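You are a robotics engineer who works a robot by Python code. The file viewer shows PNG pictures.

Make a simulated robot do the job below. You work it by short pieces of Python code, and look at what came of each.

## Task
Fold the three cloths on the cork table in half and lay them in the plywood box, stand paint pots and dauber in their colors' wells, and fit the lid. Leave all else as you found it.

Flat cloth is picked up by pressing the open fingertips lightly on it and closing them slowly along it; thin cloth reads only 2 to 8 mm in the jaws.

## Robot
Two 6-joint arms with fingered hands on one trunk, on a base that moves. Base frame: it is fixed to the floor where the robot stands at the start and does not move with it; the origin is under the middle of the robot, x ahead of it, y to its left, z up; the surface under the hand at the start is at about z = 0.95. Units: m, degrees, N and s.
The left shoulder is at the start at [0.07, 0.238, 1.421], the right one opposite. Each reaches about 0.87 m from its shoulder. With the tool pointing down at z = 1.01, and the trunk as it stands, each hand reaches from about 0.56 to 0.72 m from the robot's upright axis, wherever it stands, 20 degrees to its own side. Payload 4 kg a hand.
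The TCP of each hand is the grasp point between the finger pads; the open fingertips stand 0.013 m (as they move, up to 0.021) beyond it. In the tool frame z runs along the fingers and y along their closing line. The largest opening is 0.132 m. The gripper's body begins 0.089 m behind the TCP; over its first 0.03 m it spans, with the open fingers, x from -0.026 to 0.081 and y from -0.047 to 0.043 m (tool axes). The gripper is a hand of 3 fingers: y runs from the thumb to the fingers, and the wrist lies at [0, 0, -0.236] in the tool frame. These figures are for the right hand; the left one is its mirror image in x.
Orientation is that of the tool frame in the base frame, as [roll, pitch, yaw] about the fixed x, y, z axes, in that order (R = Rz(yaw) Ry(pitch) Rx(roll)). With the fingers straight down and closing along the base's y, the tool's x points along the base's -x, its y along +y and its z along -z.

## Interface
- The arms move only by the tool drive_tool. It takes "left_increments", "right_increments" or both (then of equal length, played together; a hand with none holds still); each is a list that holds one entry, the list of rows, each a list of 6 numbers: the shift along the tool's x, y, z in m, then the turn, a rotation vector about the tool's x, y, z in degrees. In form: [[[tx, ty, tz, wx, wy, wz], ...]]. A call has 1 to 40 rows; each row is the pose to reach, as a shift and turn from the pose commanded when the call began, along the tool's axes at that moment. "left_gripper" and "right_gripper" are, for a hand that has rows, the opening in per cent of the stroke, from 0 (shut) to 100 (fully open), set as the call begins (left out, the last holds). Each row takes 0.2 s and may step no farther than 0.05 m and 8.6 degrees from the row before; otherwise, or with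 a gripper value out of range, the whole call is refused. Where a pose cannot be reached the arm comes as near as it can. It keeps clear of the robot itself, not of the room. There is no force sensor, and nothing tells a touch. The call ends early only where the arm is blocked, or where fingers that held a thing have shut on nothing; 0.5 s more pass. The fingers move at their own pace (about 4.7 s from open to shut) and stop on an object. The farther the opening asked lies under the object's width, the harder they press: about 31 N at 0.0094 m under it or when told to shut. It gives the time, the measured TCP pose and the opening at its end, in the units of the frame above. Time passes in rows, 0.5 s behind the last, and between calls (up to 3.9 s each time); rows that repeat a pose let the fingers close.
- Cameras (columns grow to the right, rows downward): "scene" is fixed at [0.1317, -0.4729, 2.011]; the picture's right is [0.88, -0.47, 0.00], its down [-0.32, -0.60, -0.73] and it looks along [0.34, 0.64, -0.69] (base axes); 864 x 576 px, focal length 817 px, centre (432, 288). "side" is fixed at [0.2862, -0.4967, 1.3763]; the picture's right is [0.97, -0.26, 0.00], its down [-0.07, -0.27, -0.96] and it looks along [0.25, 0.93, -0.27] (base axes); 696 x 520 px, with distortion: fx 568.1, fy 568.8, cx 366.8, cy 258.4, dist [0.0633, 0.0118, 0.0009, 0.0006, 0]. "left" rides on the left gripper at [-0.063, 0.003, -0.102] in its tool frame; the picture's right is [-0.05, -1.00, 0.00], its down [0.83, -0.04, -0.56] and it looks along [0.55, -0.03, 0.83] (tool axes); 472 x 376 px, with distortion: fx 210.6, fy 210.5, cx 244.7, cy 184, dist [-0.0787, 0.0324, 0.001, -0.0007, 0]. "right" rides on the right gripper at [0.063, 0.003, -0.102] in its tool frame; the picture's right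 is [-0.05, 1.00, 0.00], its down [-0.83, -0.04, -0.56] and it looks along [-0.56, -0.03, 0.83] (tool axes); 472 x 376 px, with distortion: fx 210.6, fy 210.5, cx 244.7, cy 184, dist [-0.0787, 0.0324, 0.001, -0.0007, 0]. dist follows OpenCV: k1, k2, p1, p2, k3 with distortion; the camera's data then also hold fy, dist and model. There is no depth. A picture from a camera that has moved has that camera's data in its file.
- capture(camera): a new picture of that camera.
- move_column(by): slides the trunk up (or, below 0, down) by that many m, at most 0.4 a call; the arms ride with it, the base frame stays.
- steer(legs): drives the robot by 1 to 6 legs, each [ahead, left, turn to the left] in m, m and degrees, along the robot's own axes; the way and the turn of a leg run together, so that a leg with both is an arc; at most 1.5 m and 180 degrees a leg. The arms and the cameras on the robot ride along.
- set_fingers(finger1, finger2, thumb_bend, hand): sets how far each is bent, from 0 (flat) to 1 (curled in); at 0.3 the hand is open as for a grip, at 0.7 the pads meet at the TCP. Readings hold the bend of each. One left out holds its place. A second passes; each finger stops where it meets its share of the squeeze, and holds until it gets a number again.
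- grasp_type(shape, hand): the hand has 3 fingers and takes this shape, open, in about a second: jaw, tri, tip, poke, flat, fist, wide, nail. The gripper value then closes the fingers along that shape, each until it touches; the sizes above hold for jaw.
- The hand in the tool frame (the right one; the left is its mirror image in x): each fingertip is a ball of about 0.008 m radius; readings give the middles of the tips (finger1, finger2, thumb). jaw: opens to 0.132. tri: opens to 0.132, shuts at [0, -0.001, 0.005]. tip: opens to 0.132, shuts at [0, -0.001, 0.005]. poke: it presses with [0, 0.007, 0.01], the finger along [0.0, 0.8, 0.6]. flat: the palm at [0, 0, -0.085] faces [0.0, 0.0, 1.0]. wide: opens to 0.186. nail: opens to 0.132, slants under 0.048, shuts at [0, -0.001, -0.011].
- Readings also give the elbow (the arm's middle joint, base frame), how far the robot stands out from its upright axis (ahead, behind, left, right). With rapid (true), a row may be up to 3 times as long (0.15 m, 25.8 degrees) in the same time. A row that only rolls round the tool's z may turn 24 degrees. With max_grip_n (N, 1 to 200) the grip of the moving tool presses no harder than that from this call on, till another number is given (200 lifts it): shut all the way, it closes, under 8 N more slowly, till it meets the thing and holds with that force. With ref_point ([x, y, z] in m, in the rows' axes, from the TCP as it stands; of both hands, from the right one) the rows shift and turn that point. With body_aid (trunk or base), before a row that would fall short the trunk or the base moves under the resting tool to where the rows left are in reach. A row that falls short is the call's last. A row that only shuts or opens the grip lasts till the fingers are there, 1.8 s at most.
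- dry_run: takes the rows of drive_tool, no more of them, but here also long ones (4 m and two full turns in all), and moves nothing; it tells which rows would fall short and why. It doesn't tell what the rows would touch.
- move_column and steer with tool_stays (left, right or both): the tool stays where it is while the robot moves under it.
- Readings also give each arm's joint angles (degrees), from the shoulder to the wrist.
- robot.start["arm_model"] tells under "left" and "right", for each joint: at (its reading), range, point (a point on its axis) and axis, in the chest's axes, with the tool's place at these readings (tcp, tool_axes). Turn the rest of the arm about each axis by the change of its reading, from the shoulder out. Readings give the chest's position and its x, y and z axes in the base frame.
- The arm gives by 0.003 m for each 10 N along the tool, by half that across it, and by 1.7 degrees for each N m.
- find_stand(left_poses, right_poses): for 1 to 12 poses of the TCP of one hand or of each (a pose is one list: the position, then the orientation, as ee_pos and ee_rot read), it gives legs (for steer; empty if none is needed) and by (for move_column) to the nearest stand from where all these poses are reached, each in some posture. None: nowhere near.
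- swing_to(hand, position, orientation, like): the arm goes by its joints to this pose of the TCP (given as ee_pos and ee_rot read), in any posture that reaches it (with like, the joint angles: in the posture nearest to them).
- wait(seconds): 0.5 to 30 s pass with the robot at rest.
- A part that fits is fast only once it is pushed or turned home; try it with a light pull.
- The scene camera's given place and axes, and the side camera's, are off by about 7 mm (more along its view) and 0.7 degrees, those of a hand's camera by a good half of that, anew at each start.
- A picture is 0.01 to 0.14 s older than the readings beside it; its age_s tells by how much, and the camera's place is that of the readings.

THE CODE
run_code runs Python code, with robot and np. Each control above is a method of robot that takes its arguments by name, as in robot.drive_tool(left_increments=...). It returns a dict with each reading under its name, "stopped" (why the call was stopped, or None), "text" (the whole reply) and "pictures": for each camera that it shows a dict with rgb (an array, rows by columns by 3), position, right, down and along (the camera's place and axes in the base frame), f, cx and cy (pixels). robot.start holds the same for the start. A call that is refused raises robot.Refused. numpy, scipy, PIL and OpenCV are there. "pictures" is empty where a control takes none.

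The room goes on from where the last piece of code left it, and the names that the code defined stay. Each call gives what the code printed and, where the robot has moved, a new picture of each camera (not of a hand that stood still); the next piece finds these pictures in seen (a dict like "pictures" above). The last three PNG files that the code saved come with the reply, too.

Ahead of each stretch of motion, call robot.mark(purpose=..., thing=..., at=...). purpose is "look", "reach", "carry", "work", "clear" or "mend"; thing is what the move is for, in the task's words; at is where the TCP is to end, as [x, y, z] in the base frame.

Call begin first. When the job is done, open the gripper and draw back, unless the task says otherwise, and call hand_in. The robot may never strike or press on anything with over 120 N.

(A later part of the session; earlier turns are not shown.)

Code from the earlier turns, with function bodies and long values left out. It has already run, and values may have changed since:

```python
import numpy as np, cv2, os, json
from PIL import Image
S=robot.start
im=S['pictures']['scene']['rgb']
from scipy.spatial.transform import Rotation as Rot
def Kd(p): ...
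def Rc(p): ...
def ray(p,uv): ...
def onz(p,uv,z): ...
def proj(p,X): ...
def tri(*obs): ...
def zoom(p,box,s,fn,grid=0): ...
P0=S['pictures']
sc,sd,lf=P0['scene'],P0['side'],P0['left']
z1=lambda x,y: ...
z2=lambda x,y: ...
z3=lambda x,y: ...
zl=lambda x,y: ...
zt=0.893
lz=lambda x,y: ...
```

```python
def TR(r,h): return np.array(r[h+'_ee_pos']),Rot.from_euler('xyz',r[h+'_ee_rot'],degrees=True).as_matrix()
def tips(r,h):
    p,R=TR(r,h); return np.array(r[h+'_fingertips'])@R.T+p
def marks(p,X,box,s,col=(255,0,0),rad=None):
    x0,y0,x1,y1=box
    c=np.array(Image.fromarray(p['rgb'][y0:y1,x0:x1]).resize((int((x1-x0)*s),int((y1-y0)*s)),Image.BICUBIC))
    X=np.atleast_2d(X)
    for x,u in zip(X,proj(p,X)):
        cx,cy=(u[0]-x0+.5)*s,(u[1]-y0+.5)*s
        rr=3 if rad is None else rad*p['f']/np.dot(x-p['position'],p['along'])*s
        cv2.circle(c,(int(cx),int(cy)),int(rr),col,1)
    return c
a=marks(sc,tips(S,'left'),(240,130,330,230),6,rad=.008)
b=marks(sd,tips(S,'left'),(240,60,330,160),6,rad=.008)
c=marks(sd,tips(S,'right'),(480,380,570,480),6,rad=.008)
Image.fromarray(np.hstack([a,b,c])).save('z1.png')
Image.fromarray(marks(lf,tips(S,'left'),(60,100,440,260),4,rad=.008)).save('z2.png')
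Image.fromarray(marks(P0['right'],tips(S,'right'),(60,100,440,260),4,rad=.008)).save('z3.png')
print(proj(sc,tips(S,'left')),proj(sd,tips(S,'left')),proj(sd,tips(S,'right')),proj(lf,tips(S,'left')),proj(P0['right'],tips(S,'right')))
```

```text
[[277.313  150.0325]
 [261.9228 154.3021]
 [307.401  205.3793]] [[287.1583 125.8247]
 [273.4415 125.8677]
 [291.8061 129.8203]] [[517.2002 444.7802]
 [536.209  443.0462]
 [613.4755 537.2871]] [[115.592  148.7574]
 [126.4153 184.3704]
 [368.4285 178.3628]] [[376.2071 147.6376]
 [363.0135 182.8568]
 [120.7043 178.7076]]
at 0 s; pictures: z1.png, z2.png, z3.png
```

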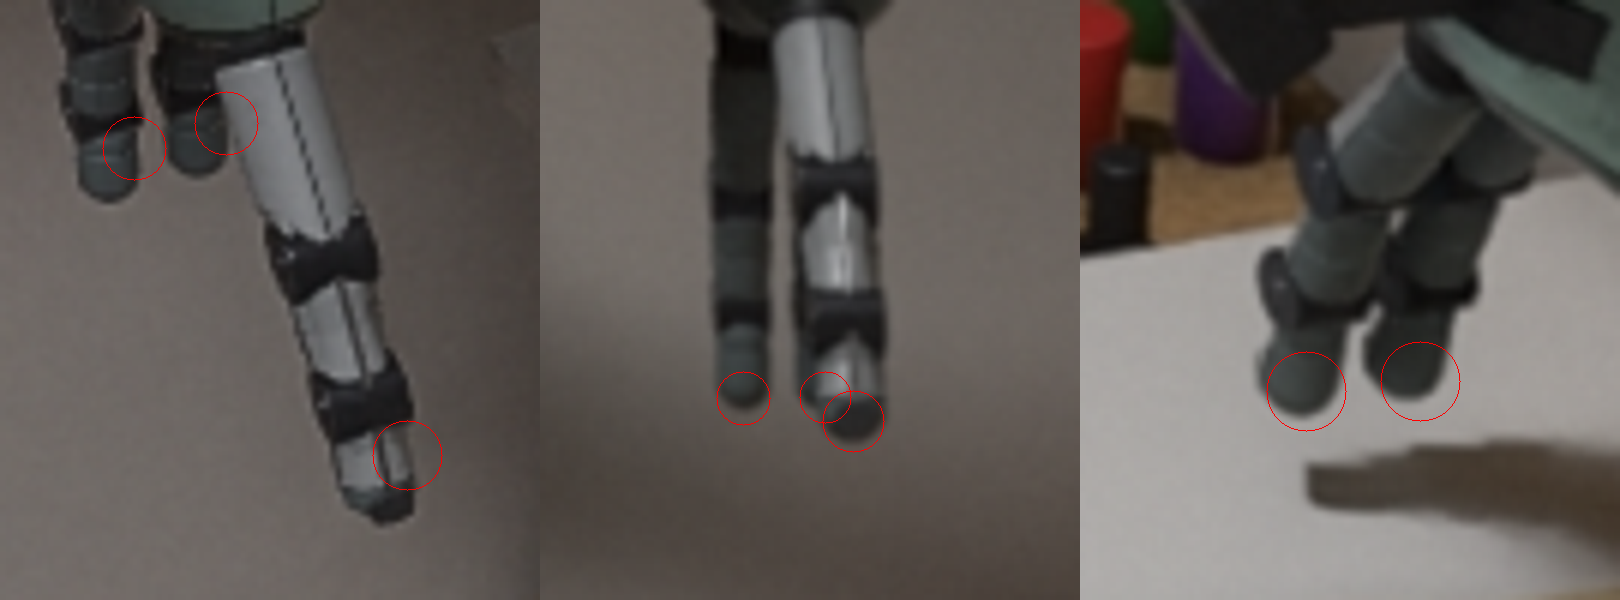

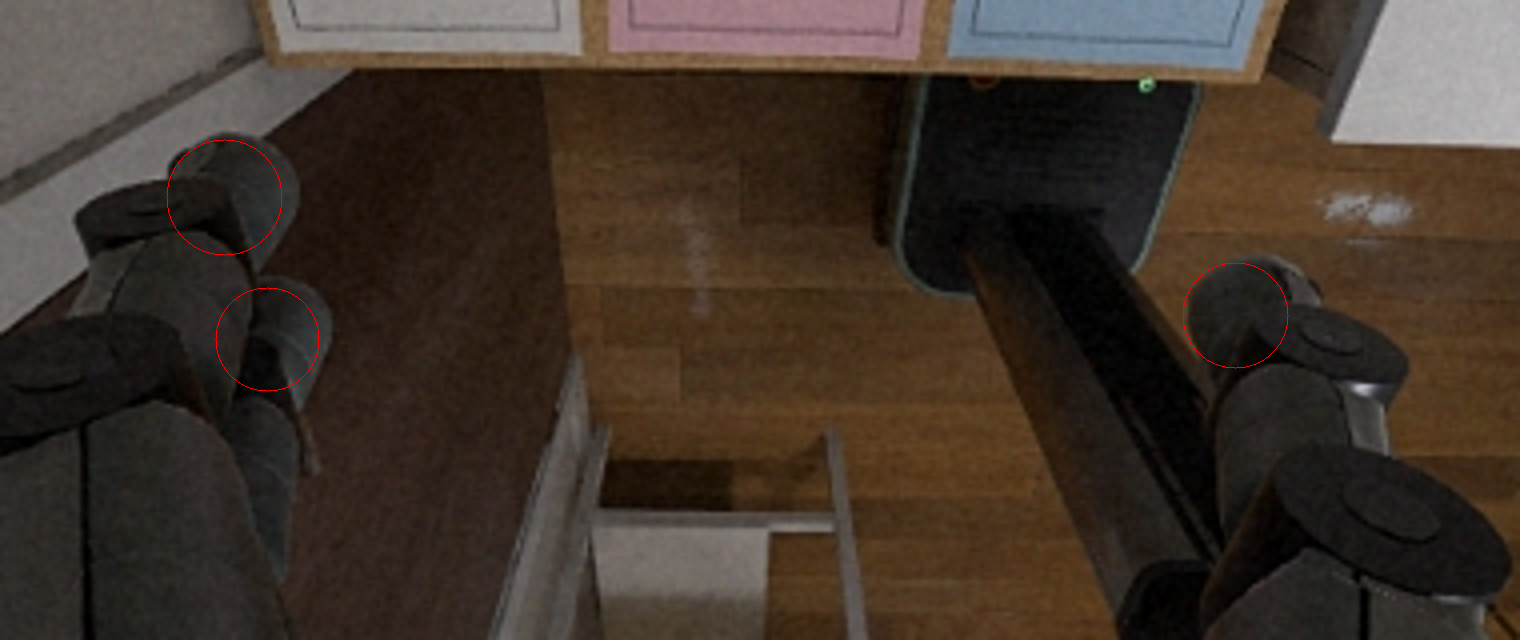

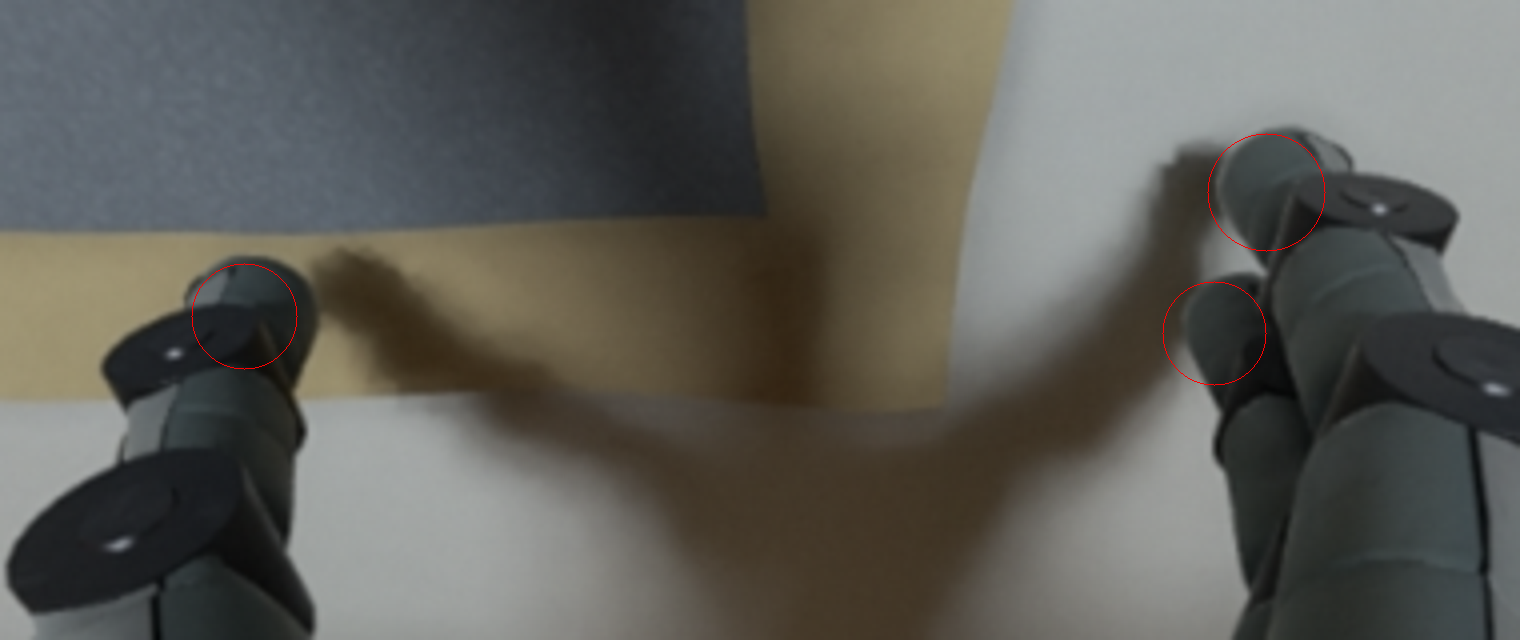

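```python
from scipy.optimize import least_squares
CAL={c:np.zeros(6) for c in ('scene','side','left','right')}   # shift (cam axes), rotvec (cam axes)
def cor(p,name,c=None):
    c=CAL[name] if c is None else c
    R=Rc(p); U,_,Vt=np.linalg.svd(R); R=U@Vt
    R2=R@Rot.from_rotvec(c[3:]).as_matrix()
    q=dict(p); q['position']=np.array(p['position'])+R@c[:3]; q['right'],q['down'],q['along']=R2.T; q['name']=name
    return q
PIC={}   # key -> (name, raw picture)
for n in P0: PIC['0'+n]=(n,P0[n])
OBS=[]   # (pic key, point name, uv, sigma)
KNOWN=[] # (pic key, X, uv, sigma)
def addtips(key,r,h,offs,sig=1.0):
    X=tips(r,h);U=proj(PIC[key][1],X)
    for i,o in offs.items(): KNOWN.append((key,X[i],U[i]+o,sig))
addtips('0scene',S,'left',{0:(-5,4.2),1:(-4.3,4.2),2:(-4.5,5.3)})
addtips('0side',S,'left',{1:(0,-2.5),2:(0,-1.6)})
addtips('0side',S,'right',{0:(-1,-2.2),1:(-2.1,-3.3)})
addtips('0left',S,'left',{0:(4.2,-2),1:(3.2,-2),2:(1.2,-1.5)},1.5)
addtips('0right',S,'right',{0:(3,-1.5),1:(5,-2),2:(5,-2)},1.5)
for n,a,b in [('knob',z2(580,375),z3(610,78)),('yellow',z1(801,553),z3(595,668)),('pink',z1(858,478),z3(666,631)),('red',z1(949,574),z3(747,699)),('brown',z1(853,612),z3(636,712)),('blue',z1(932,746),z3(697,812)),
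  ('T blue fl',z1(722,591),z3(517,724)),('T blue nl',z1(335,765),z3(81,789)),('T pink fr',z1(701,570),z3(499,707)),('T flower',z1(620,803),z3(356,855)),('shelf nr',z2(768,947),z3(668,252)),('lid nr',z2(688,794),z3(626,194)),('lid nl',z2(165,250),z3(377,79)),('white table c',z1(470,1048),z3(77,944)),('box nr bot',z1(718,530),z3(522,685)),('upper shelf',z2(778,817),(444,128)),('shelf nl',z2(88,190),z3(343,83))]:
    OBS+= [('0scene',n,a,.6),('0side',n,b,.6)]
for n,a,b in [('T star top',z1(390,290),zl(298,101)),('T star l',z1(291,260),zl(207,199)),('T star r',z1(365,372),zl(421,199)),('T star bl',z1(204,316),zl(272,331)),('T star br',z1(248,385),zl(391,331)),
 ('T heart tip',z1(358,575),zl(689,342)),('T heart notch',z1(490,523),zl(699,181)),('T white nl',z1(65,297),zl(202,451)),('T white nr',z1(173,491),zl(502,454)),('T pink nl',z1(187,512),zl(530,451)),('T pink nr',z1(316,743),zl(838,458))]:
    OBS+= [('0scene',n,a,.6),('0left',n,b,.5)]
OBS+=[('0left','T flower',zl(1070,246),.5),('0left','T blue nl',zl(867,456),.5),('0left','white table c',zl(1252,541),.5)]
EQZ=[['yellow','pink','red','brown','blue'],['shelf nr','shelf nl'],['lid nr','lid nl']]
def BA(verbose=True):
    global PTS,ZT
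    names=sorted({o[1] for o in OBS}); cams=list(CAL)
    X0=[]
    for n in names:
        ob=[(cor(PIC[k][1],PIC[k][0]),uv) for k,m,uv,s in OBS if m==n]
        X0.append(tri(*ob)[0] if len(ob)>1 else onz(*ob[0],.89))
    idx={n:i for i,n in enumerate(names)}
    keys=sorted({o[0] for o in OBS}|{o[0] for o in KNOWN})
    hk=[k for k in keys if PIC[k][0] in('left','right')]
    def res(x):
        C={c:x[6*i:6*i+6] for i,c in enumerate(cams)}; zt=x[24]; X=x[25:25+3*len(names)].reshape(-1,3); E=x[25+3*len(names):].reshape(-1,6)
        r=[]
        for c in cams:
            k=1 if c in('scene','side') else .55
            r+=list(C[c][:3]/(np.array([.004,.004,.008])*k))+list(C[c][3:]/(np.radians(.45)*k))
        for e in E: r+=list(e[:3]/.0005)+list(e[3:]/np.radians(.1))
        for k in keys:
            q=cor(PIC[k][1],PIC[k][0],C[PIC[k][0]]+(E[hk.index(k)] if k in hk else 0))
            ob=[o for o in OBS if o[0]==k]
            if ob: r+=list(((proj(q,X[[idx[o[1]] for o in ob]])-np.array([o[2] for o in ob]))/np.array([o[3] for o in ob])[:,None]).ravel())
            ob=[o for o in KNOWN if o[0]==k]
            if ob: r+=list(((proj(q,[o[1] for o in ob])-np.array([o[2] for o in ob]))/np.array([o[3] for o in ob])[:,None]).ravel())
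        r+=[(X[idx[n],2]-zt)/.001 for n in names if n.startswith('T ')]
        for g in EQZ:
            z=np.array([X[idx[n],2] for n in g if n in idx]); r+=list((z-z.mean())/.0005)
        return np.array(r)
    x0=np.r_[np.concatenate([CAL[c] for c in cams]),.89,np.ravel(X0),np.zeros(6*len(hk))]
    s=least_squares(res,x0,loss='soft_l1',f_scale=2.,x_scale=.001)
    for i,c in enumerate(cams): CAL[c]=s.x[6*i:6*i+6]
    ZT=s.x[24]; PTS=dict(zip(names,s.x[25:25+3*len(names)].reshape(-1,3)))
    cov=np.linalg.inv(s.jac.T@s.jac)
    print('rms',np.sqrt(np.mean(s.fun**2)),'zt',ZT,'+-',np.sqrt(cov[24,24]))
    for c in cams: print(c,CAL[c][:3]*1000,np.degrees(CAL[c][3:]))
    for k,n,uv,sg in OBS:
        e=proj(cor(PIC[k][1],PIC[k][0]),PTS[n])[0]-uv
        if np.linalg.norm(e)>3*sg: print('  off',k,n,e)
    if verbose:
        for n in names: print(n,PTS[n],np.sqrt(np.diag(cov)[25+3*idx[n]:28+3*idx[n]])*1000)
BA()
C=lambda k:cor(PIC[k][1],PIC[k][0])
sc,sd,lf=C('0scene'),C('0side'),C('0left')
for n,a in [('white fl',z1(405,174)),('white fr',z1(533,349)),('pink fl',z1(551,365)),('box fl bot',z1(420,160)),('box br bot',z1(950,430)),('table back',z1(1150,650)),('table nl',z1(48,297))]:
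    print(n,onz(sc,a,ZT))
print('blue nr',onz(lf,zl(1163,469),ZT),'table nr',onz(lf,zl(1180,482),ZT))
for z in (0.05,0.055,0.06):
    print(z,[onz(sc,a,ZT+z) for a in (z1(416,95),z1(718,468),z1(603,322))])
print('wall base', [onz(sc,a,0) for a in [(262,527),(300,512),(243,533),(208,546)]])
print('shelf bl',onz(sc,z2(440,75),PTS['shelf nr'][2]),'lid bl',onz(sc,z2(498,138),PTS['lid nr'][2]),onz(sd,z3(930,175),PTS['lid nr'][2]))
```

```text
rms 0.3347887946033414 zt 0.8839210219458936 +- 0.0014416992890014838
scene [ 2.5388 -2.764  -1.8562] [0.1008 0.1671 0.2329]
side [-2.4108 -0.1622 -2.824 ] [-0.1889  0.2172 -0.1366]
left [-0.6335  0.966  -1.1986] [-0.0141 -0.2674 -0.1758]
right [-2.2807  0.9884 -0.5626] [-0.0196 -0.0811 -0.    ]
T blue fl [0.5719 0.3393 0.8838] [1.4577 2.2283 1.6645]
T blue nl [0.3246 0.3331 0.8841] [1.1527 1.7524 1.5146]
T flower [0.4527 0.2357 0.8839] [1.156  1.6728 1.4819]
T heart notch [0.4721 0.4529 0.884 ] [1.3304 1.8006 1.6477]
T heart tip [0.387  0.4531 0.8841] [1.2838 1.8339 1.6466]
T pink fr [0.5681 0.3596 0.8841] [1.4499 2.2642 1.6684]
T pink nl [0.3153 0.5504 0.8835] [1.3749 2.0756 1.6897]
T pink nr [0.3212 0.3519 0.884 ] [1.2972 1.786  1.6317]
T star bl [0.3823 0.7064 0.8839] [1.4952 2.5305 1.7355]
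T star br [0.3851 0.6331 0.8839] [1.4079 2.2543 1.7091]
T star l [0.4518 0.7303 0.8839] [1.5328 2.6452 1.759 ]
T star r [0.4555 0.6084 0.8838] [1.3884 2.1635 1.7116]
T star top [0.4991 0.6706 0.884 ] [1.4888 2.39   1.7433]
T white nl [0.3073 0.7673 0.8839] [1.6116 2.7959 1.7362]
T white nr [0.313  0.5693 0.884 ] [1.382  2.0982 1.6761]
blue [0.6015 0.1599 0.9301] [1.4639 2.1472 1.7415]
box nr bot [0.5906 0.3817 0.8844] [1.8537 3.4938 2.9446]
brown [0.6107 0.2576 0.93  ] [1.4764 2.3147 1.7418]
knob [0.6645 0.4616 1.2362] [1.683  3.0849 1.7389]
lid nl [0.568  0.6582 1.2118] [1.5261 3.2267 1.459 ]
lid nr [0.5912 0.2505 1.2117] [1.3393 2.2799 1.3921]
pink [0.6645 0.3427 0.93  ] [1.6264 2.5316 1.7497]
red [0.6732 0.2554 0.9301] [1.6215 2.3604 1.7448]
shelf nl [0.5627 0.7364 1.1994] [1.596  3.4431 1.4404]
shelf nr [0.5835 0.1816 1.1994] [1.3363 2.1555 1.3623]
upper shelf [0.5369 0.113  1.3403] [1.3593 2.1048 1.2509]
white table c [0.3086 0.1035 0.9528] [1.1127 1.7306 1.6207]
yellow [0.6069 0.309  0.93  ] [1.4773 2.4038 1.7426]
white fl [0.5544 0.7748 0.8839]
white fr [0.5594 0.5751 0.8839]
pink fl [0.5634 0.5564 0.8839]
box fl bot [0.5696 0.7837 0.8839]
box br bot [0.7589 0.3848 0.8839]
table back [0.7675 0.183  0.8839]
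table nl [0.2971 0.7734 0.8839]
blue nr [0.3299 0.1324 0.8839] table nr [0.3222 0.1174 0.8839]
0.05 [array([0.5753, 0.7932, 0.9339]), array([0.5943, 0.3865, 0.9339]), array([0.5894, 0.5294, 0.9339])]
0.055 [array([0.5733, 0.7873, 0.9389]), array([0.5922, 0.3825, 0.9389]), array([0.5873, 0.5247, 0.9389])]
0.06 [array([0.5713, 0.7815, 0.9439]), array([0.5901, 0.3785, 0.9439]), array([0.5852, 0.5201, 0.9439])]
wall base [array([0.2892, 0.7934, 0.    ]), array([0.3983, 0.7871, 0.    ]), array([0.2374, 0.8008, 0.    ]), array([0.1417, 0.8087, 0.    ])]
shelf bl [0.7489 0.7483 1.1994] lid bl [0.7377 0.6686 1.2117] [0.7557 0.255  1.2117]
at 0 s; pictures: none, as the robot has not moved
```

```python
AM=S['arm_model']
def rv(a,deg): return Rot.from_rotvec(np.array(a)/np.linalg.norm(a)*np.radians(deg)).as_matrix()
def fk_model(h,q):
    m=AM[h]; R=np.eye(3); t=np.zeros(3); pts=[];axs=[]
    for i in range(7):
        p=np.array(m['point'][i]); a=np.array(m['axis'][i])
        pts.append(R@p+t); axs.append(R@a)
        if i==2: continue
        Ri=rv(a,q[i]-m['at'][i]); t=R@(p-Ri@p)+t; R=R@Ri
    return R@np.array(m['tcp'])+t, R@np.array(m['tool_axes']).T, np.array(pts),np.array(axs)
for h in('left','right'):
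    p,R,pts,axs=fk_model(h,np.zeros(7)); print(h,p,'\n',R,'\n',np.c_[pts,axs])
```

```text
left [ 0.0688  0.2368 -0.8715] 
 [[ 0.      1.      0.0027]
 [ 1.     -0.      0.0017]
 [ 0.0017  0.0027 -1.    ]] 
 [[ 0.0663  0.1656  0.0009  0.     -1.     -0.0016]
 [ 0.0663  0.2354  0.001   1.      0.      0.0026]
 [ 0.0666  0.2355 -0.0951  0.      0.      0.    ]
 [ 0.0972  0.2359 -0.3195 -0.     -1.     -0.0016]
 [ 0.0676  0.2361 -0.4206 -0.0027 -0.0017  1.    ]
 [ 0.0681  0.2364 -0.6351 -0.0001 -1.     -0.0016]
 [ 0.0683  0.2365 -0.6901 -0.0027 -0.0017  1.    ]]
right [ 0.0688 -0.2385 -0.872 ] 
 [[-0.0002  1.      0.0026]
 [ 1.      0.0001  0.0016]
 [ 0.0016  0.0026 -1.    ]] 
 [[ 0.0664 -0.1701  0.0003  0.     -1.     -0.0016]
 [ 0.0664 -0.2399  0.0002 -1.     -0.0001 -0.0026]
 [ 0.0666 -0.2397 -0.0959  0.      0.      0.    ]
 [ 0.0972 -0.2394 -0.3202  0.     -1.     -0.0015]
 [ 0.0675 -0.2392 -0.4213  0.0027  0.0016 -1.    ]
 [ 0.0681 -0.2389 -0.6357  0.0001 -1.     -0.0016]
 [ 0.0683 -0.2389 -0.6907  0.0026  0.0016 -1.    ]]
at 0 s; pictures: none, as the robot has not moved
```

```python
def Rx(d): c,s=np.cos(np.radians(d)),np.sin(np.radians(d)); return np.array([[1,0,0],[0,c,-s],[0,s,c]])
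def Ry(d): c,s=np.cos(np.radians(d)),np.sin(np.radians(d)); return np.array([[c,0,s],[0,1,0],[-s,0,c]])
def Rz(d): c,s=np.cos(np.radians(d)),np.sin(np.radians(d)); return np.array([[c,-s,0],[s,c,0],[0,0,1]])
E0=np.array([.03,0,-.3205]); W0=np.array([-.03,0,-.3155]); LT=.2364
T0=np.array([[0,1,0],[1,0,0],[0,0,-1.]])
LIM=np.array([[-66,170],[-23,147],[2,144],[-164,164],[-115,115],[-172,172.]])
SG={'left':1,'right':-1}
def q6(r,h): q=r[h+'_joint angles']; return np.array([q[0],q[1],q[3],q[4],q[5],q[6]],float)
def q7(q): return [float(q[0]),float(q[1]),0.,float(q[2]),float(q[3]),float(q[4]),float(q[5])]
def fk(h,q,B):   # B = x,y,heading,chest z
    s=SG[h]; Rb=Rz(B[2]); Sh=np.array([B[0],B[1],B[3]])+Rb@np.array([.07,.238*s,0])
    R2=Rb@Ry(-q[0])@Rx(s*q[1]); E=Sh+R2@E0; R4=R2@Ry(-q[2]); W=E+R4@W0
    R5=R4@Rz(s*q[3]); R=R5@Ry(-q[4])@Rz(s*q[5])@T0
    return dict(p=W+R[:,2]*LT,R=R,S=Sh,E=E,W=W,R2=R2,R4=R4,R5=R5)
wrap=lambda a:(a+180)%360-180
def ik_all(h,p,R,B):
    s=SG[h]; Rb=Rz(B[2]); Sh=np.array([B[0],B[1],B[3]])+Rb@np.array([.07,.238*s,0])
    w=Rb.T@(p-R[:,2]*LT-Sh); l1,l2=np.linalg.norm(E0),np.linalg.norm(W0)
    c=(w@w-l1*l1-l2*l2)/(2*l1*l2)
    if abs(c)>1: return []
    q4=np.degrees(np.arccos(c)+np.arctan2(.03,.3205)+np.arctan2(.03,.3155))
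    v=E0+Ry(-q4)@W0; sn=s*w[1]/(-v[2])
    if abs(sn)>1: return []
    out=[]
    for q2 in (np.degrees(np.arcsin(sn)),180-np.degrees(np.arcsin(sn))):
        u=Rx(s*q2)@v; q1=wrap(np.degrees(np.arctan2(w[2],w[0])-np.arctan2(u[2],u[0])))
        M=(Rb@Ry(-q1)@Rx(s*q2)@Ry(-q4)).T@R@T0.T
        b=np.degrees(np.arccos(np.clip(M[2,2],-1,1))); a=np.degrees(np.arctan2(M[1,2],M[0,2])); g=np.degrees(np.arctan2(M[2,1],-M[2,0]))
        out+=[np.array([q1,q2,q4,wrap(s*a),-b,wrap(s*g)]),np.array([q1,q2,q4,wrap(s*(a+180)),b,wrap(s*(g+180))])]
    return out
def margin(q): return min((q-LIM[:,0]).min(),(LIM[:,1]-q).min())
def ik(h,p,R,B,like):
    o=ik_all(h,p,R,B)
    return min(o,key=lambda q:np.abs(q-like).sum()) if o else None
def baseof(r): b=r['robot x, y, heading']; return np.array([b[0],b[1],b[2],r['chest position'][2]])
for h in SG:
    f=fk(h,q6(S,h),[0,0,0,1.421]); print(h,f['p'],TR(S,h)[0],f['E'],Rot.from_matrix(f['R']).as_euler('xyz',True))
    print(np.array(ik_all(h,*TR(S,h),[0,0,0,1.421])).round(1))
# room frame
TH=2.4; RR=Rz(TH)
toR=lambda X:np.array(X)@RR
frR=lambda X:np.array(X)@RR.T
for n in PTS: print(n,toR(PTS[n]))
for n,X in dict(wfl=[0.5544,0.7748,.884],wfr=[0.5594,0.5751,.884],pfl=[0.5634,0.5564,.884],bnr=[0.3299,0.1324,.884],boxfl=[0.5713,0.7815,0.9439],boxfr=[0.5901,0.3785,0.9439],div=[0.5852,0.5201,0.9439],boxbr=[0.7589,0.3848,.884],tb=[0.7675,0.183,.884],tnl=[0.2971,0.7734,.884],tnr=[0.3222,0.1174,.884],shbl=[0.7489,0.7483,1.1994],wall=[0.3983,0.7871,0],jamb=[0.2892,0.7934,0],door=[0.1417,0.8087,0]).items(): print(n,toR(X))
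r_=ray(sc,(392,95)); r2=ray(sd,(411,100))
A=np.array([[r_[0],-r2[0]],[r_[1],-r2[1]]]); t=np.linalg.solve(A,(sd['position']-sc['position'])[:2]); print('room corner',toR(sc['position']+t[0]*r_))
def onplane(p,uv,ax,val):
    o=toR(p['position']); r=toR(ray(p,uv)); return o+r*(val-o[ax])/r[ax]
print('handle',[onplane(sc,uv,1,v) for uv,v in [((131,275),.80),((131,275),.75),((107,287),.75)]])
print('corner',onplane(sc,(392,95),0,.78),onplane(sd,(411,100),0,.78))
```

```text
left [0.3999 0.467  1.3315] [0.4032 0.4689 1.3302] [0.0878 0.5223 1.571 ] [-179.9089   -0.0048  179.8158]
[[  43.7   61.6  105.8   77.7 -139.4  111.7]
 [  43.7   61.6  105.8 -102.3  139.4  -68.3]
 [   3.4  118.4  105.8  118.5  -85.9  103.8]
 [   3.4  118.4  105.8  -61.5   85.9  -76.2]]
right [ 0.6165 -0.049   0.9873] [ 0.6192 -0.0476  0.9862] [ 0.3101 -0.131   1.2352] [179.899    0.0764 179.9788]
[[  47.9  -19.4   42.5  -12.8  -92.1  -75.8]
 [  47.9  -19.4   42.5  167.2   92.1  104.2]
 [ -87.6  199.4   42.5 -178.9  -49.9  -71.3]
 [ -87.6  199.4   42.5    1.1   49.9  108.7]]
T blue fl [0.5856 0.315  0.8838]
T blue nl [0.3382 0.3193 0.8841]
T flower [0.4622 0.2166 0.8839]
T heart notch [0.4906 0.4328 0.884 ]
T heart tip [0.4057 0.4365 0.8841]
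T pink fr [0.5826 0.3355 0.8841]
T pink nl [0.338  0.5367 0.8835]
T pink nr [0.3357 0.3382 0.884 ]
T star bl [0.4116 0.6898 0.8839]
T star br [0.4113 0.6164 0.8839]
T star l [0.482  0.7107 0.8839]
T star r [0.4806 0.5888 0.8838]
T star top [0.5268 0.6492 0.884 ]
T white nl [0.3392 0.7537 0.8839]
T white nr [0.3366 0.5557 0.884 ]
blue [0.6077 0.1345 0.9301]
box nr bot [0.6061 0.3566 0.8844]
brown [0.621  0.2318 0.93  ]
knob [0.6833 0.4334 1.2362]
lid nl [0.5951 0.6338 1.2118]
lid nr [0.6012 0.2255 1.2117]
pink [0.6782 0.3146 0.93  ]
red [0.6833 0.227  0.9301]
shelf nl [0.593  0.7122 1.1994]
shelf nr [0.5906 0.157  1.1994]
upper shelf [0.5411 0.0904 1.3403]
white table c [0.3127 0.0905 0.9528]
yellow [0.6193 0.2833 0.93  ]
wfl [0.5864 0.7509 0.884 ]
wfr [0.583  0.5512 0.884 ]
pfl [0.5862 0.5323 0.884 ]
bnr [0.3352 0.1185 0.884 ]
boxfl [0.6035 0.7569 0.9439]
boxfr [0.6054 0.3535 0.9439]
div [0.6065 0.4951 0.9439]
boxbr [0.7743 0.3527 0.884 ]
tb [0.7745 0.1507 0.884 ]
tnl [0.3292 0.7603 0.884 ]
tnr [0.3268 0.1038 0.884 ]
shbl [0.7796 0.7163 1.1994]
wall [0.4309 0.7697 0.    ]
jamb [0.3222 0.7806 0.    ]
door [0.1754 0.8021 0.    ]
room corner [0.7689 0.7659 1.2067]
handle [array([0.2131, 0.8   , 0.9711]), array([0.2093, 0.75  , 1.0118]), array([0.1636, 0.75  , 1.0039])]
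corner [0.78   0.787  1.1931] [0.78   0.7938 1.3625]
at 0 s; pictures: none, as the robot has not moved
```

```python
BOXES={ # room frame  lo, hi
 'shelf':([.59,.157,1.182],[.79,.715,1.215]),'knob':([.668,.418,1.2],[.70,.449,1.24]),
 'upper':([.54,-.8,1.318],[.79,.092,1.45]),'white':([.312,-.8,.90],[.79,.092,.955]),
 'back':([.779,-1,0],[1,1,3]),'wall':([.3,.773,0],[1,1,3]),'frame':([.24,.763,0],[.325,1,3]),'door':([-1,.79,0],[.3,1,3]),'handle':([.09,.735,.96],[.24,.8,1.04]),
 'table':([.326,.1,.84],[.79,.77,.882]),
 'bfront':([.605,.353,.88],[.611,.757,.944]),'bback':([.768,.353,.88],[.774,.757,.944]),'bleft':([.605,.751,.88],[.774,.757,.944]),'bright':([.605,.353,.88],[.774,.359,.944]),'bdiv':([.605,.492,.88],[.774,.498,.94]),
 'br1':([.68,.19,1.12],[.78,.30,1.19]),'br2':([.68,.57,1.12],[.78,.68,1.19])}
def seg(a,b,r,n,tag): return [(a+(b-a)*t,r,tag) for t in np.linspace(0,1,n)]
def hand_sph(h,p,R,op=.02):
    m=-SG[h]; o=[]; T=lambda v:p+R@np.array(v)
    y=op/2+.008
    for x,sg in((.012,1),(-.012,1),(0,-1)):
        o+=seg(T([x,sg*y,.008]),T([x,sg*(y+.004),-.02]),.0095,3,'tip')+seg(T([x,sg*(y+.004),-.02]),T([x,sg*(.6*y+.025),-.05]),.012,3,'finger')+seg(T([x,sg*(.6*y+.025),-.05]),T([x,sg*.033,-.095]),.013,4,'finger')
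    for z in(-.112,-.135): o+=seg(T([0,-.02,z]),T([0,.018,z]),.029,3,'palm')
    o+=seg(T([0,0,-.15]),T([0,0,-.2]),.033,3,'rings')+[(T([m*.064,0,-.105]),.021,'cam'),(T([m*.055,0,-.128]),.012,'cam'),(T([-m*.024,0,-.12]),.016,'palm')]
    return o
def arm_sph(h,q,B,op=.02):
    f=fk(h,q,B); a=f['R5'][:,1]; e=f['R2'][:,1]
    o=hand_sph(h,f['p'],f['R'],op)+seg(f['W']-a*.018,f['W']+a*.018,.038,3,'wrist')
    d=f['R4']@np.array([0,0,1.])
    o+=seg(f['W']+d*.04,f['W']+d*.2,.036,6,'fore')+seg(f['W']+d*.2,f['E'],.048,4,'fore')+seg(f['E']-e*.02,f['E']+e*.02,.052,2,'elbow')+seg(f['E'],f['S'],.055,7,'upper')+[(f['S'],.07,'sh')]
    return o
def clear(sph,skip=()):
    X=toR(np.array([s[0] for s in sph])); r=np.array([s[1] for s in sph]); best=(9,None,None)
    for n,(lo,hi) in BOXES.items():
        if n in skip: continue
        d=np.linalg.norm(np.maximum(0,np.maximum(np.array(lo)-X,X-np.array(hi))),axis=1)-r; i=d.argmin()
        if d[i]<best[0]: best=(round(float(d[i]),4),n,sph[i][2])
    return best
def between(a,b):
    A=np.array([s[0] for s in a]);Bb=np.array([s[0] for s in b]); d=np.linalg.norm(A[:,None]-Bb[None],axis=2)-np.array([s[1] for s in a])[:,None]-np.array([s[1] for s in b])[None]
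    i,j=np.unravel_index(d.argmin(),d.shape); return round(float(d[i,j]),4),a[i][2],b[j][2]
# cloth hand orientation: tilt = fingers pointing toward +u
def Rcl(h,tilt=0,yaw=0,lean=0):
    return RR@Rz(yaw)@Ry(-tilt)@Rx(lean)@(T0 if h=='left' else Rz(180)@T0)
KEY=[(.461,.895,0),(.461,1.05,0),(.52,1.06,20),(.60,1.06,50),(.66,1.055,62),(.745,1.005,57),(.67,.93,38)]
def evalstance(B,hs=.07,vc=(.652,.6255),show=False):
    worst=99
    for k,(u,z,t) in enumerate(KEY):
        v=vc[0] if k<2 else vc[1]; sp={}
        for h in SG:
            p=frR([u,v+SG[h]*hs,z]); o=[q for q in ik_all(h,p,Rcl(h,t),B) if q[1]<90 and abs(q[3])<90]
            if not o: return -99
            q=o[0]; m=np.r_[q-LIM[:,0],LIM[:,1]-q]; m[1]*=4; m[2]=(q[2]-15)
            worst=min(worst,m.min())
            if show: sp[h]=arm_sph(h,q,B); print(k,h,q.round(0),clear(sp[h],('table',)))
        if show: print('   between',between(sp['left'],sp['right']))
    return worst
res=[]
for hd in (10,15,20,25,30,35):
  best=None
  for zc in (1.15,1.25,1.35,1.42,1.48):
    for d in np.arange(.5,.72,.02):
      for lat in (-.04,-.02,0,.02,.04):
        c=frR([.5,.638,0]); P=c-Rz(hd)@np.array([d,lat,0]); B=np.array([P[0],P[1],hd,zc]); w=evalstance(B)
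        if best is None or w>best[0]: best=(w,B,d,lat)
  print(hd,best)
```

```text
10 (np.float64(-24.003534700714198), array([-0.1377,  0.5507, 10.    ,  1.15  ]), np.float64(0.6200000000000001), 0)
15 (np.float64(-28.902515920960667), array([-0.1119,  0.5224, 15.    ,  1.15  ]), np.float64(0.6000000000000001), -0.02)
20 (np.float64(-32.111234556036024), array([-0.1047,  0.4908, 20.    ,  1.15  ]), np.float64(0.6000000000000001), -0.04)
25 (np.float64(-46.26982280179317), array([-0.0794,  0.4229, 25.    ,  1.15  ]), np.float64(0.6000000000000001), -0.02)
30 (np.float64(-56.26232569084746), array([-0.0494,  0.403 , 30.    ,  1.15  ]), np.float64(0.5800000000000001), -0.04)
35 (np.float64(-65.61189188664068), array([-0.0252,  0.3585, 35.    ,  1.15  ]), np.float64(0.5800000000000001), -0.04)
at 0 s; pictures: none, as the robot has not moved
```

```python
evalstance(np.array([-0.1047,0.4908,20.,1.15]),show=True)
for d in np.arange(.45,.64,.02):
    l1,l2=np.linalg.norm(E0),np.linalg.norm(W0); c=(d*d-l1*l1-l2*l2)/(2*l1*l2)
    q4=np.degrees(np.arccos(c)+np.arctan2(.03,.3205)+np.arctan2(.03,.3155)); v=E0+Ry(-q4)@W0
    print(round(d,2),round(q4),'max inward',round(-v[2]*np.sin(np.radians(23)),3),'min half sep',round(.238+v[2]*np.sin(np.radians(23)),3))
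```

```text
0 left [  50.  -25.   72.  -19. -123.   -9.] (-0.0271, 'handle', 'upper')
0 right [  42.  -25.   87.  -24. -129. -161.] (0.0951, 'shelf', 'wrist')
   between (0.0171, 'cam', 'palm')
1 left [  70.  -23.   66.  -11. -137.   -4.] (-0.0228, 'door', 'sh')
1 right [  63.  -23.   82.  -19. -145. -157.] (0.08, 'shelf', 'palm')
   between (0.0171, 'cam', 'palm')
2 left [  66.  -28.   73.  -15. -120.   -4.] (-0.0228, 'door', 'sh')
2 right [  59.  -24.   92.  -32. -131. -169.] (0.0611, 'shelf', 'palm')
   between (0.0171, 'cam', 'palm')
3 left [ 52. -31.  84. -18. -87.  -9.] (-0.0228, 'door', 'sh')
3 right [  45.  -29.  100.  -42.  -94. -174.] (0.0404, 'shelf', 'finger')
   between (0.0171, 'cam', 'palm')
4 left [ 51. -29.  74. -14. -66.  -7.] (-0.0228, 'door', 'sh')
4 right [  43.  -24.   94.  -40.  -76. -169.] (0.031, 'shelf', 'palm')
   between (0.0171, 'cam', 'palm')
5 left [ 80. -22.  17.  -9. -40.   6.] (-0.0256, 'frame', 'elbow')
5 right [  54.  -13.   68.  -30.  -69. -159.] (0.008, 'back', 'tip')
   between (0.0171, 'cam', 'palm')
6 left [ 65. -24.  41. -11. -69.   1.] (-0.0393, 'handle', 'elbow')
6 right [  48.  -15.   75.  -25.  -88. -162.] (-0.0096, 'bfront', 'finger')
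   between (0.0171, 'cam', 'palm')
0.45 101 max inward 0.113 min half sep 0.125
0.47 96 max inward 0.124 min half sep 0.114
0.49 91 max inward 0.136 min half sep 0.102
0.51 85 max inward 0.148 min half sep 0.09
0.53 79 max inward 0.161 min half sep 0.077
0.55 72 max inward 0.175 min half sep 0.063
0.57 64 max inward 0.189 min half sep 0.049
0.59 56 max inward 0.204 min half sep 0.034
0.61 45 max inward 0.22 min half sep 0.018
0.63 30 max inward 0.238 min half sep 0.0
at 0 s; pictures: none, as the robot has not moved
```

```python
from scipy.optimize import minimize, differential_evolution
def pick(h,p,R,B,flip=False):
    o=[q for q in ik_all(h,p,R,B) if q[1]<90 and (abs(q[3])<90)!=flip]
    return o[0] if o else None
def jm(q):
    m=np.r_[q-LIM[:,0],LIM[:,1]-q]; m[1]*=3; m[2]=(q[2]-20)*.5; return m.min()
def poses(k,vL,vR,leanR):
    u,z,t=k[:3]; lr=leanR if len(k)<4 else k[3]
    return {'left':(frR([u,vL,z]),Rcl('left',t)),'right':(frR([u,vR,z]),Rcl('right',t,lean=lr))}
def score(B,keys,vL,vR,leanR,flip,show=False):
    w=99
    for k in keys:
        sp={}
        for h,(p,R) in poses(k,vL,vR,leanR).items():
            q=pick(h,p,R,B,flip and h=='right')
            if q is None: return -99
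            w=min(w,jm(q))
            if show: sp[h]=arm_sph(h,q,B); print('  ',k,h,q.round(0),clear(sp[h],('table',)))
        if show: print('      between',between(sp['left'],sp['right']))
    sh=toR(np.array([B[0],B[1],0])+Rz(B[2])@np.array([.07,.238,0]))[1]
    return min(w,(.70-sh)*1000+10)
def best(keys,vL,vR,leanR,flip,show=True):
    f=lambda x:-score(np.r_[(frR([.5,(vL+vR)/2,0])-Rz(x[2])@np.array([x[0],x[1],0]))[:2],x[2],x[3]],keys,vL,vR,leanR,flip)
    s=differential_evolution(f,[(.4,.75),(-.1,.1),(10,45),(1.2,1.47)],maxiter=40,popsize=10,seed=1,tol=.02,polish=False); x=s.x
    B=np.r_[(frR([.5,(vL+vR)/2,0])-Rz(x[2])@np.array([x[0],x[1],0]))[:2],x[2],x[3]]
    print('lean',leanR,'flip',flip,'margin',round(-s.fun,1),'B',B)
    if show: score(B,keys,vL,vR,leanR,flip,True)
    return B
print(Rcl('right',0,lean=10)[:,2])
for flip in(False,True):
    best([(.461,.895,0)],.712,.573,0,flip)
    for lr in (0,10):
        best([(.70,1.04,62),(.745,1.005,57),(.68,.94,38)],.686,.547,lr,flip)
```

```text
[-0.0073  0.1735 -0.9848]
lean 0 flip False margin 10.9 B [-0.1132  0.4474 23.0875  1.3528]
   (0.461, 0.895, 0) left [ 46. -19.  42. -13. -89.  -6.] (0.0051, 'wall', 'wrist')
   (0.461, 0.895, 0) right [  31.  -19.   68.  -17.  -99. -152.] (0.0927, 'shelf', 'wrist')
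      between (0.0162, 'cam', 'palm')
lean 0 flip False margin 2.1 B [-0.0129  0.459  22.1624  1.4403]
   (0.7, 1.04, 62) left [ 26. -22.  61.  -2. -28. -20.] (0.013, 'br2', 'finger')
   (0.7, 1.04, 62) right [  14.  -22.   79.  -57.  -39. -140.] (0.0217, 'br2', 'finger')
      between (0.0162, 'cam', 'palm')
   (0.745, 1.005, 57) left [ 46. -20.  24. -10. -16.  -4.] (0.0046, 'frame', 'elbow')
   (0.745, 1.005, 57) right [  25.  -16.   62.  -51.  -40. -135.] (0.008, 'back', 'tip')
      between (0.0162, 'cam', 'palm')
   (0.68, 0.94, 38) left [ 41. -20.  33. -12. -38.  -4.] (0.0037, 'bfront', 'finger')
   (0.68, 0.94, 38) right [  23.  -17.   64.  -36.  -54. -146.] (0.0037, 'bfront', 'finger')
      between (0.0162, 'cam', 'palm')
lean 10 flip False margin 7.4 B [-0.0619  0.4513 18.8252  1.3385]
   (0.7, 1.04, 62) left [ 35. -20.  66.  -6. -41. -12.] (0.013, 'br2', 'finger')
   (0.7, 1.04, 62) right [  25.  -21.   83.  -29.  -46. -165.] (0.0281, 'br2', 'finger')
      between (0.0373, 'cam', 'palm')
   (0.745, 1.005, 57) left [ 52. -18.  35.  -8. -31.  -4.] (0.008, 'back', 'tip')
   (0.745, 1.005, 57) right [  35.  -15.   66.  -25.  -45. -159.] (0.0081, 'back', 'tip')
      between (0.0373, 'cam', 'palm')
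   (0.68, 0.94, 38) left [ 47. -18.  42. -10. -52.  -4.] (0.0037, 'bfront', 'finger')
   (0.68, 0.94, 38) right [  32.  -16.   69.  -18.  -62. -161.] (0.0032, 'bfront', 'finger')
      between (0.0373, 'cam', 'palm')
lean 0 flip True margin 5.0 B [ 0.0403  0.3433 42.3077  1.4684]
   (0.461, 0.895, 0) left [ 36. -21.  35. -18. -74. -22.] (0.0063, 'wall', 'wrist')
   (0.461, 0.895, 0) right [ 10. -21.  76. 159.  86.  45.] (0.0888, 'shelf', 'wrist')
      between (0.0162, 'cam', 'palm')
lean 0 flip True margin 2.1 B [-0.0129  0.459  22.1624  1.4403]
   (0.7, 1.04, 62) left [ 26. -22.  61.  -2. -28. -20.] (0.013, 'br2', 'finger')
   (0.7, 1.04, 62) right [ 14. -22.  79. 123.  39.  40.] (0.0217, 'br2', 'finger')
      between (0.0162, 'cam', 'palm')
   (0.745, 1.005, 57) left [ 46. -20.  24. -10. -16.  -4.] (0.0046, 'frame', 'elbow')
   (0.745, 1.005, 57) right [ 25. -16.  62. 129.  40.  45.] (0.008, 'back', 'tip')
      between (0.0162, 'cam', 'palm')
   (0.68, 0.94, 38) left [ 41. -20.  33. -12. -38.  -4.] (0.0037, 'bfront', 'finger')
   (0.68, 0.94, 38) right [ 23. -17.  64. 144.  54.  34.] (0.0037, 'bfront', 'finger')
      between (0.0162, 'cam', 'palm')
lean 10 flip True margin 7.2 B [ 0.0171  0.4472 22.4403  1.4699]
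   (0.7, 1.04, 62) left [ 20. -20.  65.   4. -27. -26.] (0.013, 'br2', 'finger')
   (0.7, 1.04, 62) right [  7. -21.  83. 139.  30.  28.] (0.0281, 'br2', 'finger')
      between (0.0373, 'cam', 'palm')
   (0.745, 1.005, 57) left [ 38. -18.  35.  -3. -18. -14.] (0.008, 'back', 'tip')
   (0.745, 1.005, 57) right [ 18. -15.  67. 143.  31.  34.] (0.0081, 'back', 'tip')
      between (0.0373, 'cam', 'palm')
   (0.68, 0.94, 38) left [ 34. -18.  40. -10. -38.  -9.] (0.0037, 'bfront', 'finger')
   (0.68, 0.94, 38) right [ 15. -15.  69. 157.  47.  26.] (0.0032, 'bfront', 'finger')
      between (0.0373, 'cam', 'palm')
at 0 s; pictures: none, as the robot has not moved
```

```python
def gam(p,g=.55):
    q=dict(p); q['rgb']=(255*(p['rgb']/255.)**g).astype(np.uint8); return q
zoom(gam(sc),(90,200,340,576),3.4,'z1.png',20)
zoom(gam(lf),(0,0,240,376),3.4,'z2.png',20)
```

```text
at 0 s; pictures: z1.png, z2.png
```

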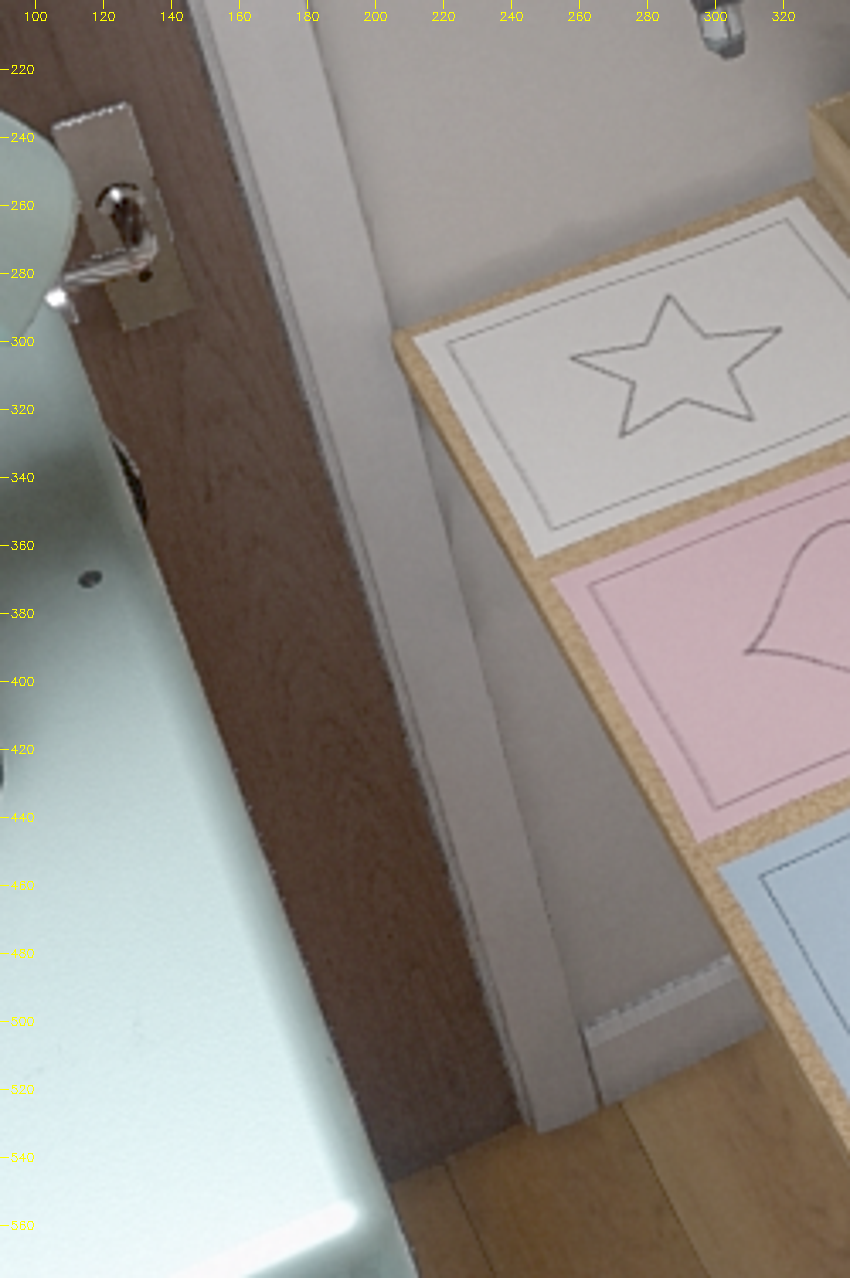

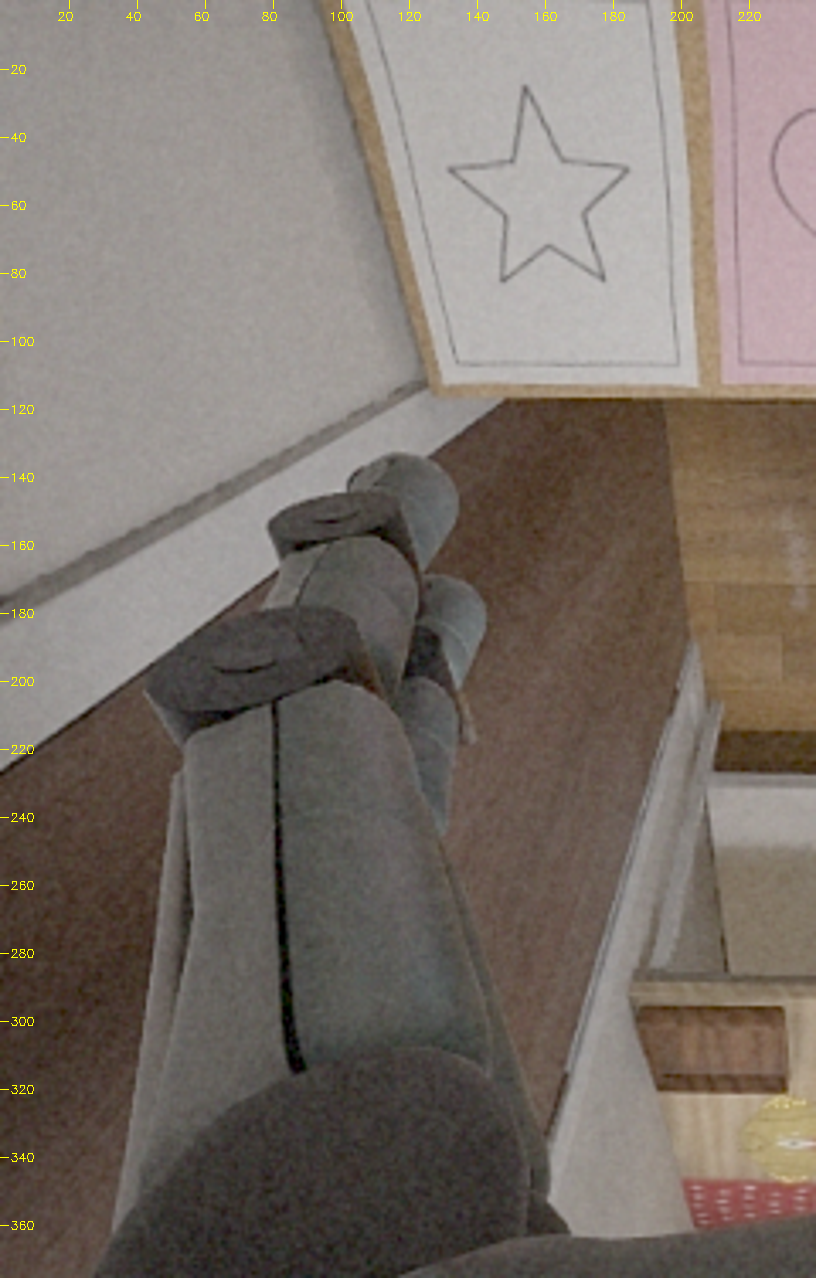

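```python
a1=lambda x,y:(90+x/3.4-.35,200+y/3.4-.35); a2=lambda x,y:(x/3.4-.35,y/3.4-.35)
for n,uv in dict(frameL=a1(537,1133),frameR=a1(598,1113),skirt=a1(603,1108),skirt2=a1(765,1030),door=a1(520,1122),door2=a1(395,1183)).items(): print(n,toR(onz(sc,uv,0)))
for uv in (a2(665,402),a2(690,630)): print('door lf',toR(onz(lf,uv,0)))
def bear(*obs):
    A=np.zeros((2,2));b=np.zeros(2)
    for p,uv in obs:
        r=ray(p,uv)[:2];r/=np.linalg.norm(r);M=np.eye(2)-np.outer(r,r);A+=M;b+=M@p['position'][:2]
    return toR(np.r_[np.linalg.solve(A,b),0])
print('frame front right edge',bear((sc,a1(305,0)),(sc,a1(385,310)),(lf,a2(0,612)),(lf,a2(300,455))))
print('frame wall edge',bear((sc,a1(305,0)),(sc,a1(385,310)),(lf,a2(0,594)),(lf,a2(300,440))))
print('frame left edge',bear((sc,a1(205,0)),(sc,a1(320,400)),(lf,a2(0,765)),(lf,a2(505,400))))
print('table left edge lf',toR(onz(lf,a2(320,0),ZT)),toR(onz(lf,a2(430,392),ZT)),'scene',toR(onz(sc,a1(805,182),ZT)))
print('handle base',onplane(sc,a1(122,205),1,.795),'tip',tri((sc,a1(57,298)),(lf,a2(470,735))), toR(tri((sc,a1(57,298)),(lf,a2(470,735)))[0]))
```

```text
frameL [0.2816 0.7841 0.    ]
frameR [0.3305 0.7756 0.    ]
skirt [0.3357 0.7777 0.    ]
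skirt2 [0.4786 0.776  0.    ]
door [0.2735 0.8004 0.    ]
door2 [0.1688 0.8006 0.    ]
door lf [0.0644 0.7885 0.    ]
door lf [-0.4903  0.7925  0.    ]
frame front right edge [0.333  0.7865 0.    ]
frame wall edge [0.335  0.7979 0.    ]
frame left edge [0.2824 0.7825 0.    ]
table left edge lf [0.5672 0.7621 0.8839] [0.3333 0.7652 0.8839] scene [0.5957 0.7622 0.8839]
handle base [0.2122 0.795  1.0132] tip (array([0.1269, 0.6993, 1.0649]), [array([-4.9, -5.4]), array([ 4.1, -3.7])]) [0.156  0.6934 1.0649]
at 0 s; pictures: none, as the robot has not moved
```

```python
BOXES['wall']=([.3,.787,0],[1,1,3]); BOXES['frame']=([.28,.777,0],[.335,1,3]); BOXES['door']=([-1,.79,0],[.3,1,3]); BOXES['handle']=([.09,.73,.97],[.24,.8,1.04])
HS=.075
KP=[(.461,.93,0,0),(.461,.893,0,0),(.47,.97,0,3),(.50,1.03,8,7),(.57,1.06,30,10)]
KB=[(.70,1.04,60,10),(.745,1.005,57,10),(.68,.94,38,10)]
def sc2(B,keys,vc,show=False):
    w=99
    for k in keys:
        sp={}
        for h,(p,R) in poses(k,vc+HS,vc-HS,0).items():
            q=pick(h,p,R,B)
            if q is None: return -99
            w=min(w,jm(q))
            if h=='left':
                f=fk(h,q,B); w=min(w,(.777-.07-toR(f['E'])[1])*500,(.79-.08-toR(f['S'])[1])*500)
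            if show: sp[h]=arm_sph(h,q,B); print('  ',k,h,q.round(0),clear(sp[h],('table','br1','br2')))
    return w
def f(x):
    Bp=np.r_[x[0],x[1],x[4],x[5]];Bb=np.r_[x[2],x[3],x[4],x[5]]; d=toR(np.r_[Bb[:2]-Bp[:2],0])
    car=KP[-1]
    return -min(sc2(Bp,KP,.647),sc2(Bb,KB,.6255))
s=differential_evolution(f,[(-.2,.05),(.35,.5),(-.15,.1),(.35,.5),(15,32),(1.28,1.46)],maxiter=120,popsize=10,seed=1,tol=.005,polish=False); x=s.x
print(x,-s.fun)
sc2(np.r_[x[0],x[1],x[4],x[5]],KP,.647,True); sc2(np.r_[x[2],x[3],x[4],x[5]],KB,.6255,True)
```

```text
[-0.1111  0.4412 -0.028   0.4367 22.8135  1.3796] 7.526130050478535
   (0.461, 0.93, 0, 0) left [ 45. -18.  45. -12. -92.  -8.] (0.0092, 'wall', 'wrist')
   (0.461, 0.93, 0, 0) right [  31.  -20.   68.  -18. -100. -152.] (0.0835, 'shelf', 'wrist')
   (0.461, 0.893, 0, 0) left [ 47. -17.  35. -11. -84.  -7.] (0.0091, 'wall', 'wrist')
   (0.461, 0.893, 0, 0) right [  31.  -19.   62.  -16.  -94. -151.] (0.0932, 'shelf', 'wrist')
   (0.47, 0.97, 0, 3) left [ 48. -18.  48. -12. -97.  -8.] (0.0092, 'wall', 'wrist')
   (0.47, 0.97, 0, 3) right [  33.  -20.   73.  -14. -105. -153.] (0.0738, 'shelf', 'wrist')
   (0.5, 1.03, 8, 7) left [ 49. -20.  56. -12. -98.  -9.] (0.0092, 'wall', 'wrist')
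   (0.5, 1.03, 8, 7) right [  34.  -20.   82.  -15. -106. -156.] (0.0614, 'shelf', 'palm')
   (0.57, 1.06, 30, 10) left [ 45. -20.  63.  -9. -80. -10.] (0.0093, 'wall', 'wrist')
   (0.57, 1.06, 30, 10) right [  31.  -20.   87.  -21.  -87. -161.] (0.0311, 'shelf', 'palm')
   (0.7, 1.04, 60, 10) left [ 32. -20.  65.  -1. -40. -19.] (0.0299, 'shelf', 'palm')
   (0.7, 1.04, 60, 10) right [  18.  -20.   87.  -32.  -45. -161.] (0.0292, 'shelf', 'palm')
   (0.745, 1.005, 57, 10) left [ 47. -18.  35.  -2. -28. -12.] (0.008, 'back', 'tip')
   (0.745, 1.005, 57, 10) right [  26.  -14.   72.  -29.  -43. -154.] (0.0081, 'back', 'tip')
   (0.68, 0.94, 38, 10) left [ 43. -18.  41.  -8. -48.  -9.] (0.0037, 'bfront', 'finger')
   (0.68, 0.94, 38, 10) right [  24.  -15.   74.  -20.  -59. -157.] (0.0032, 'bfront', 'finger')
at 0 s; pictures: none, as the robot has not moved
```

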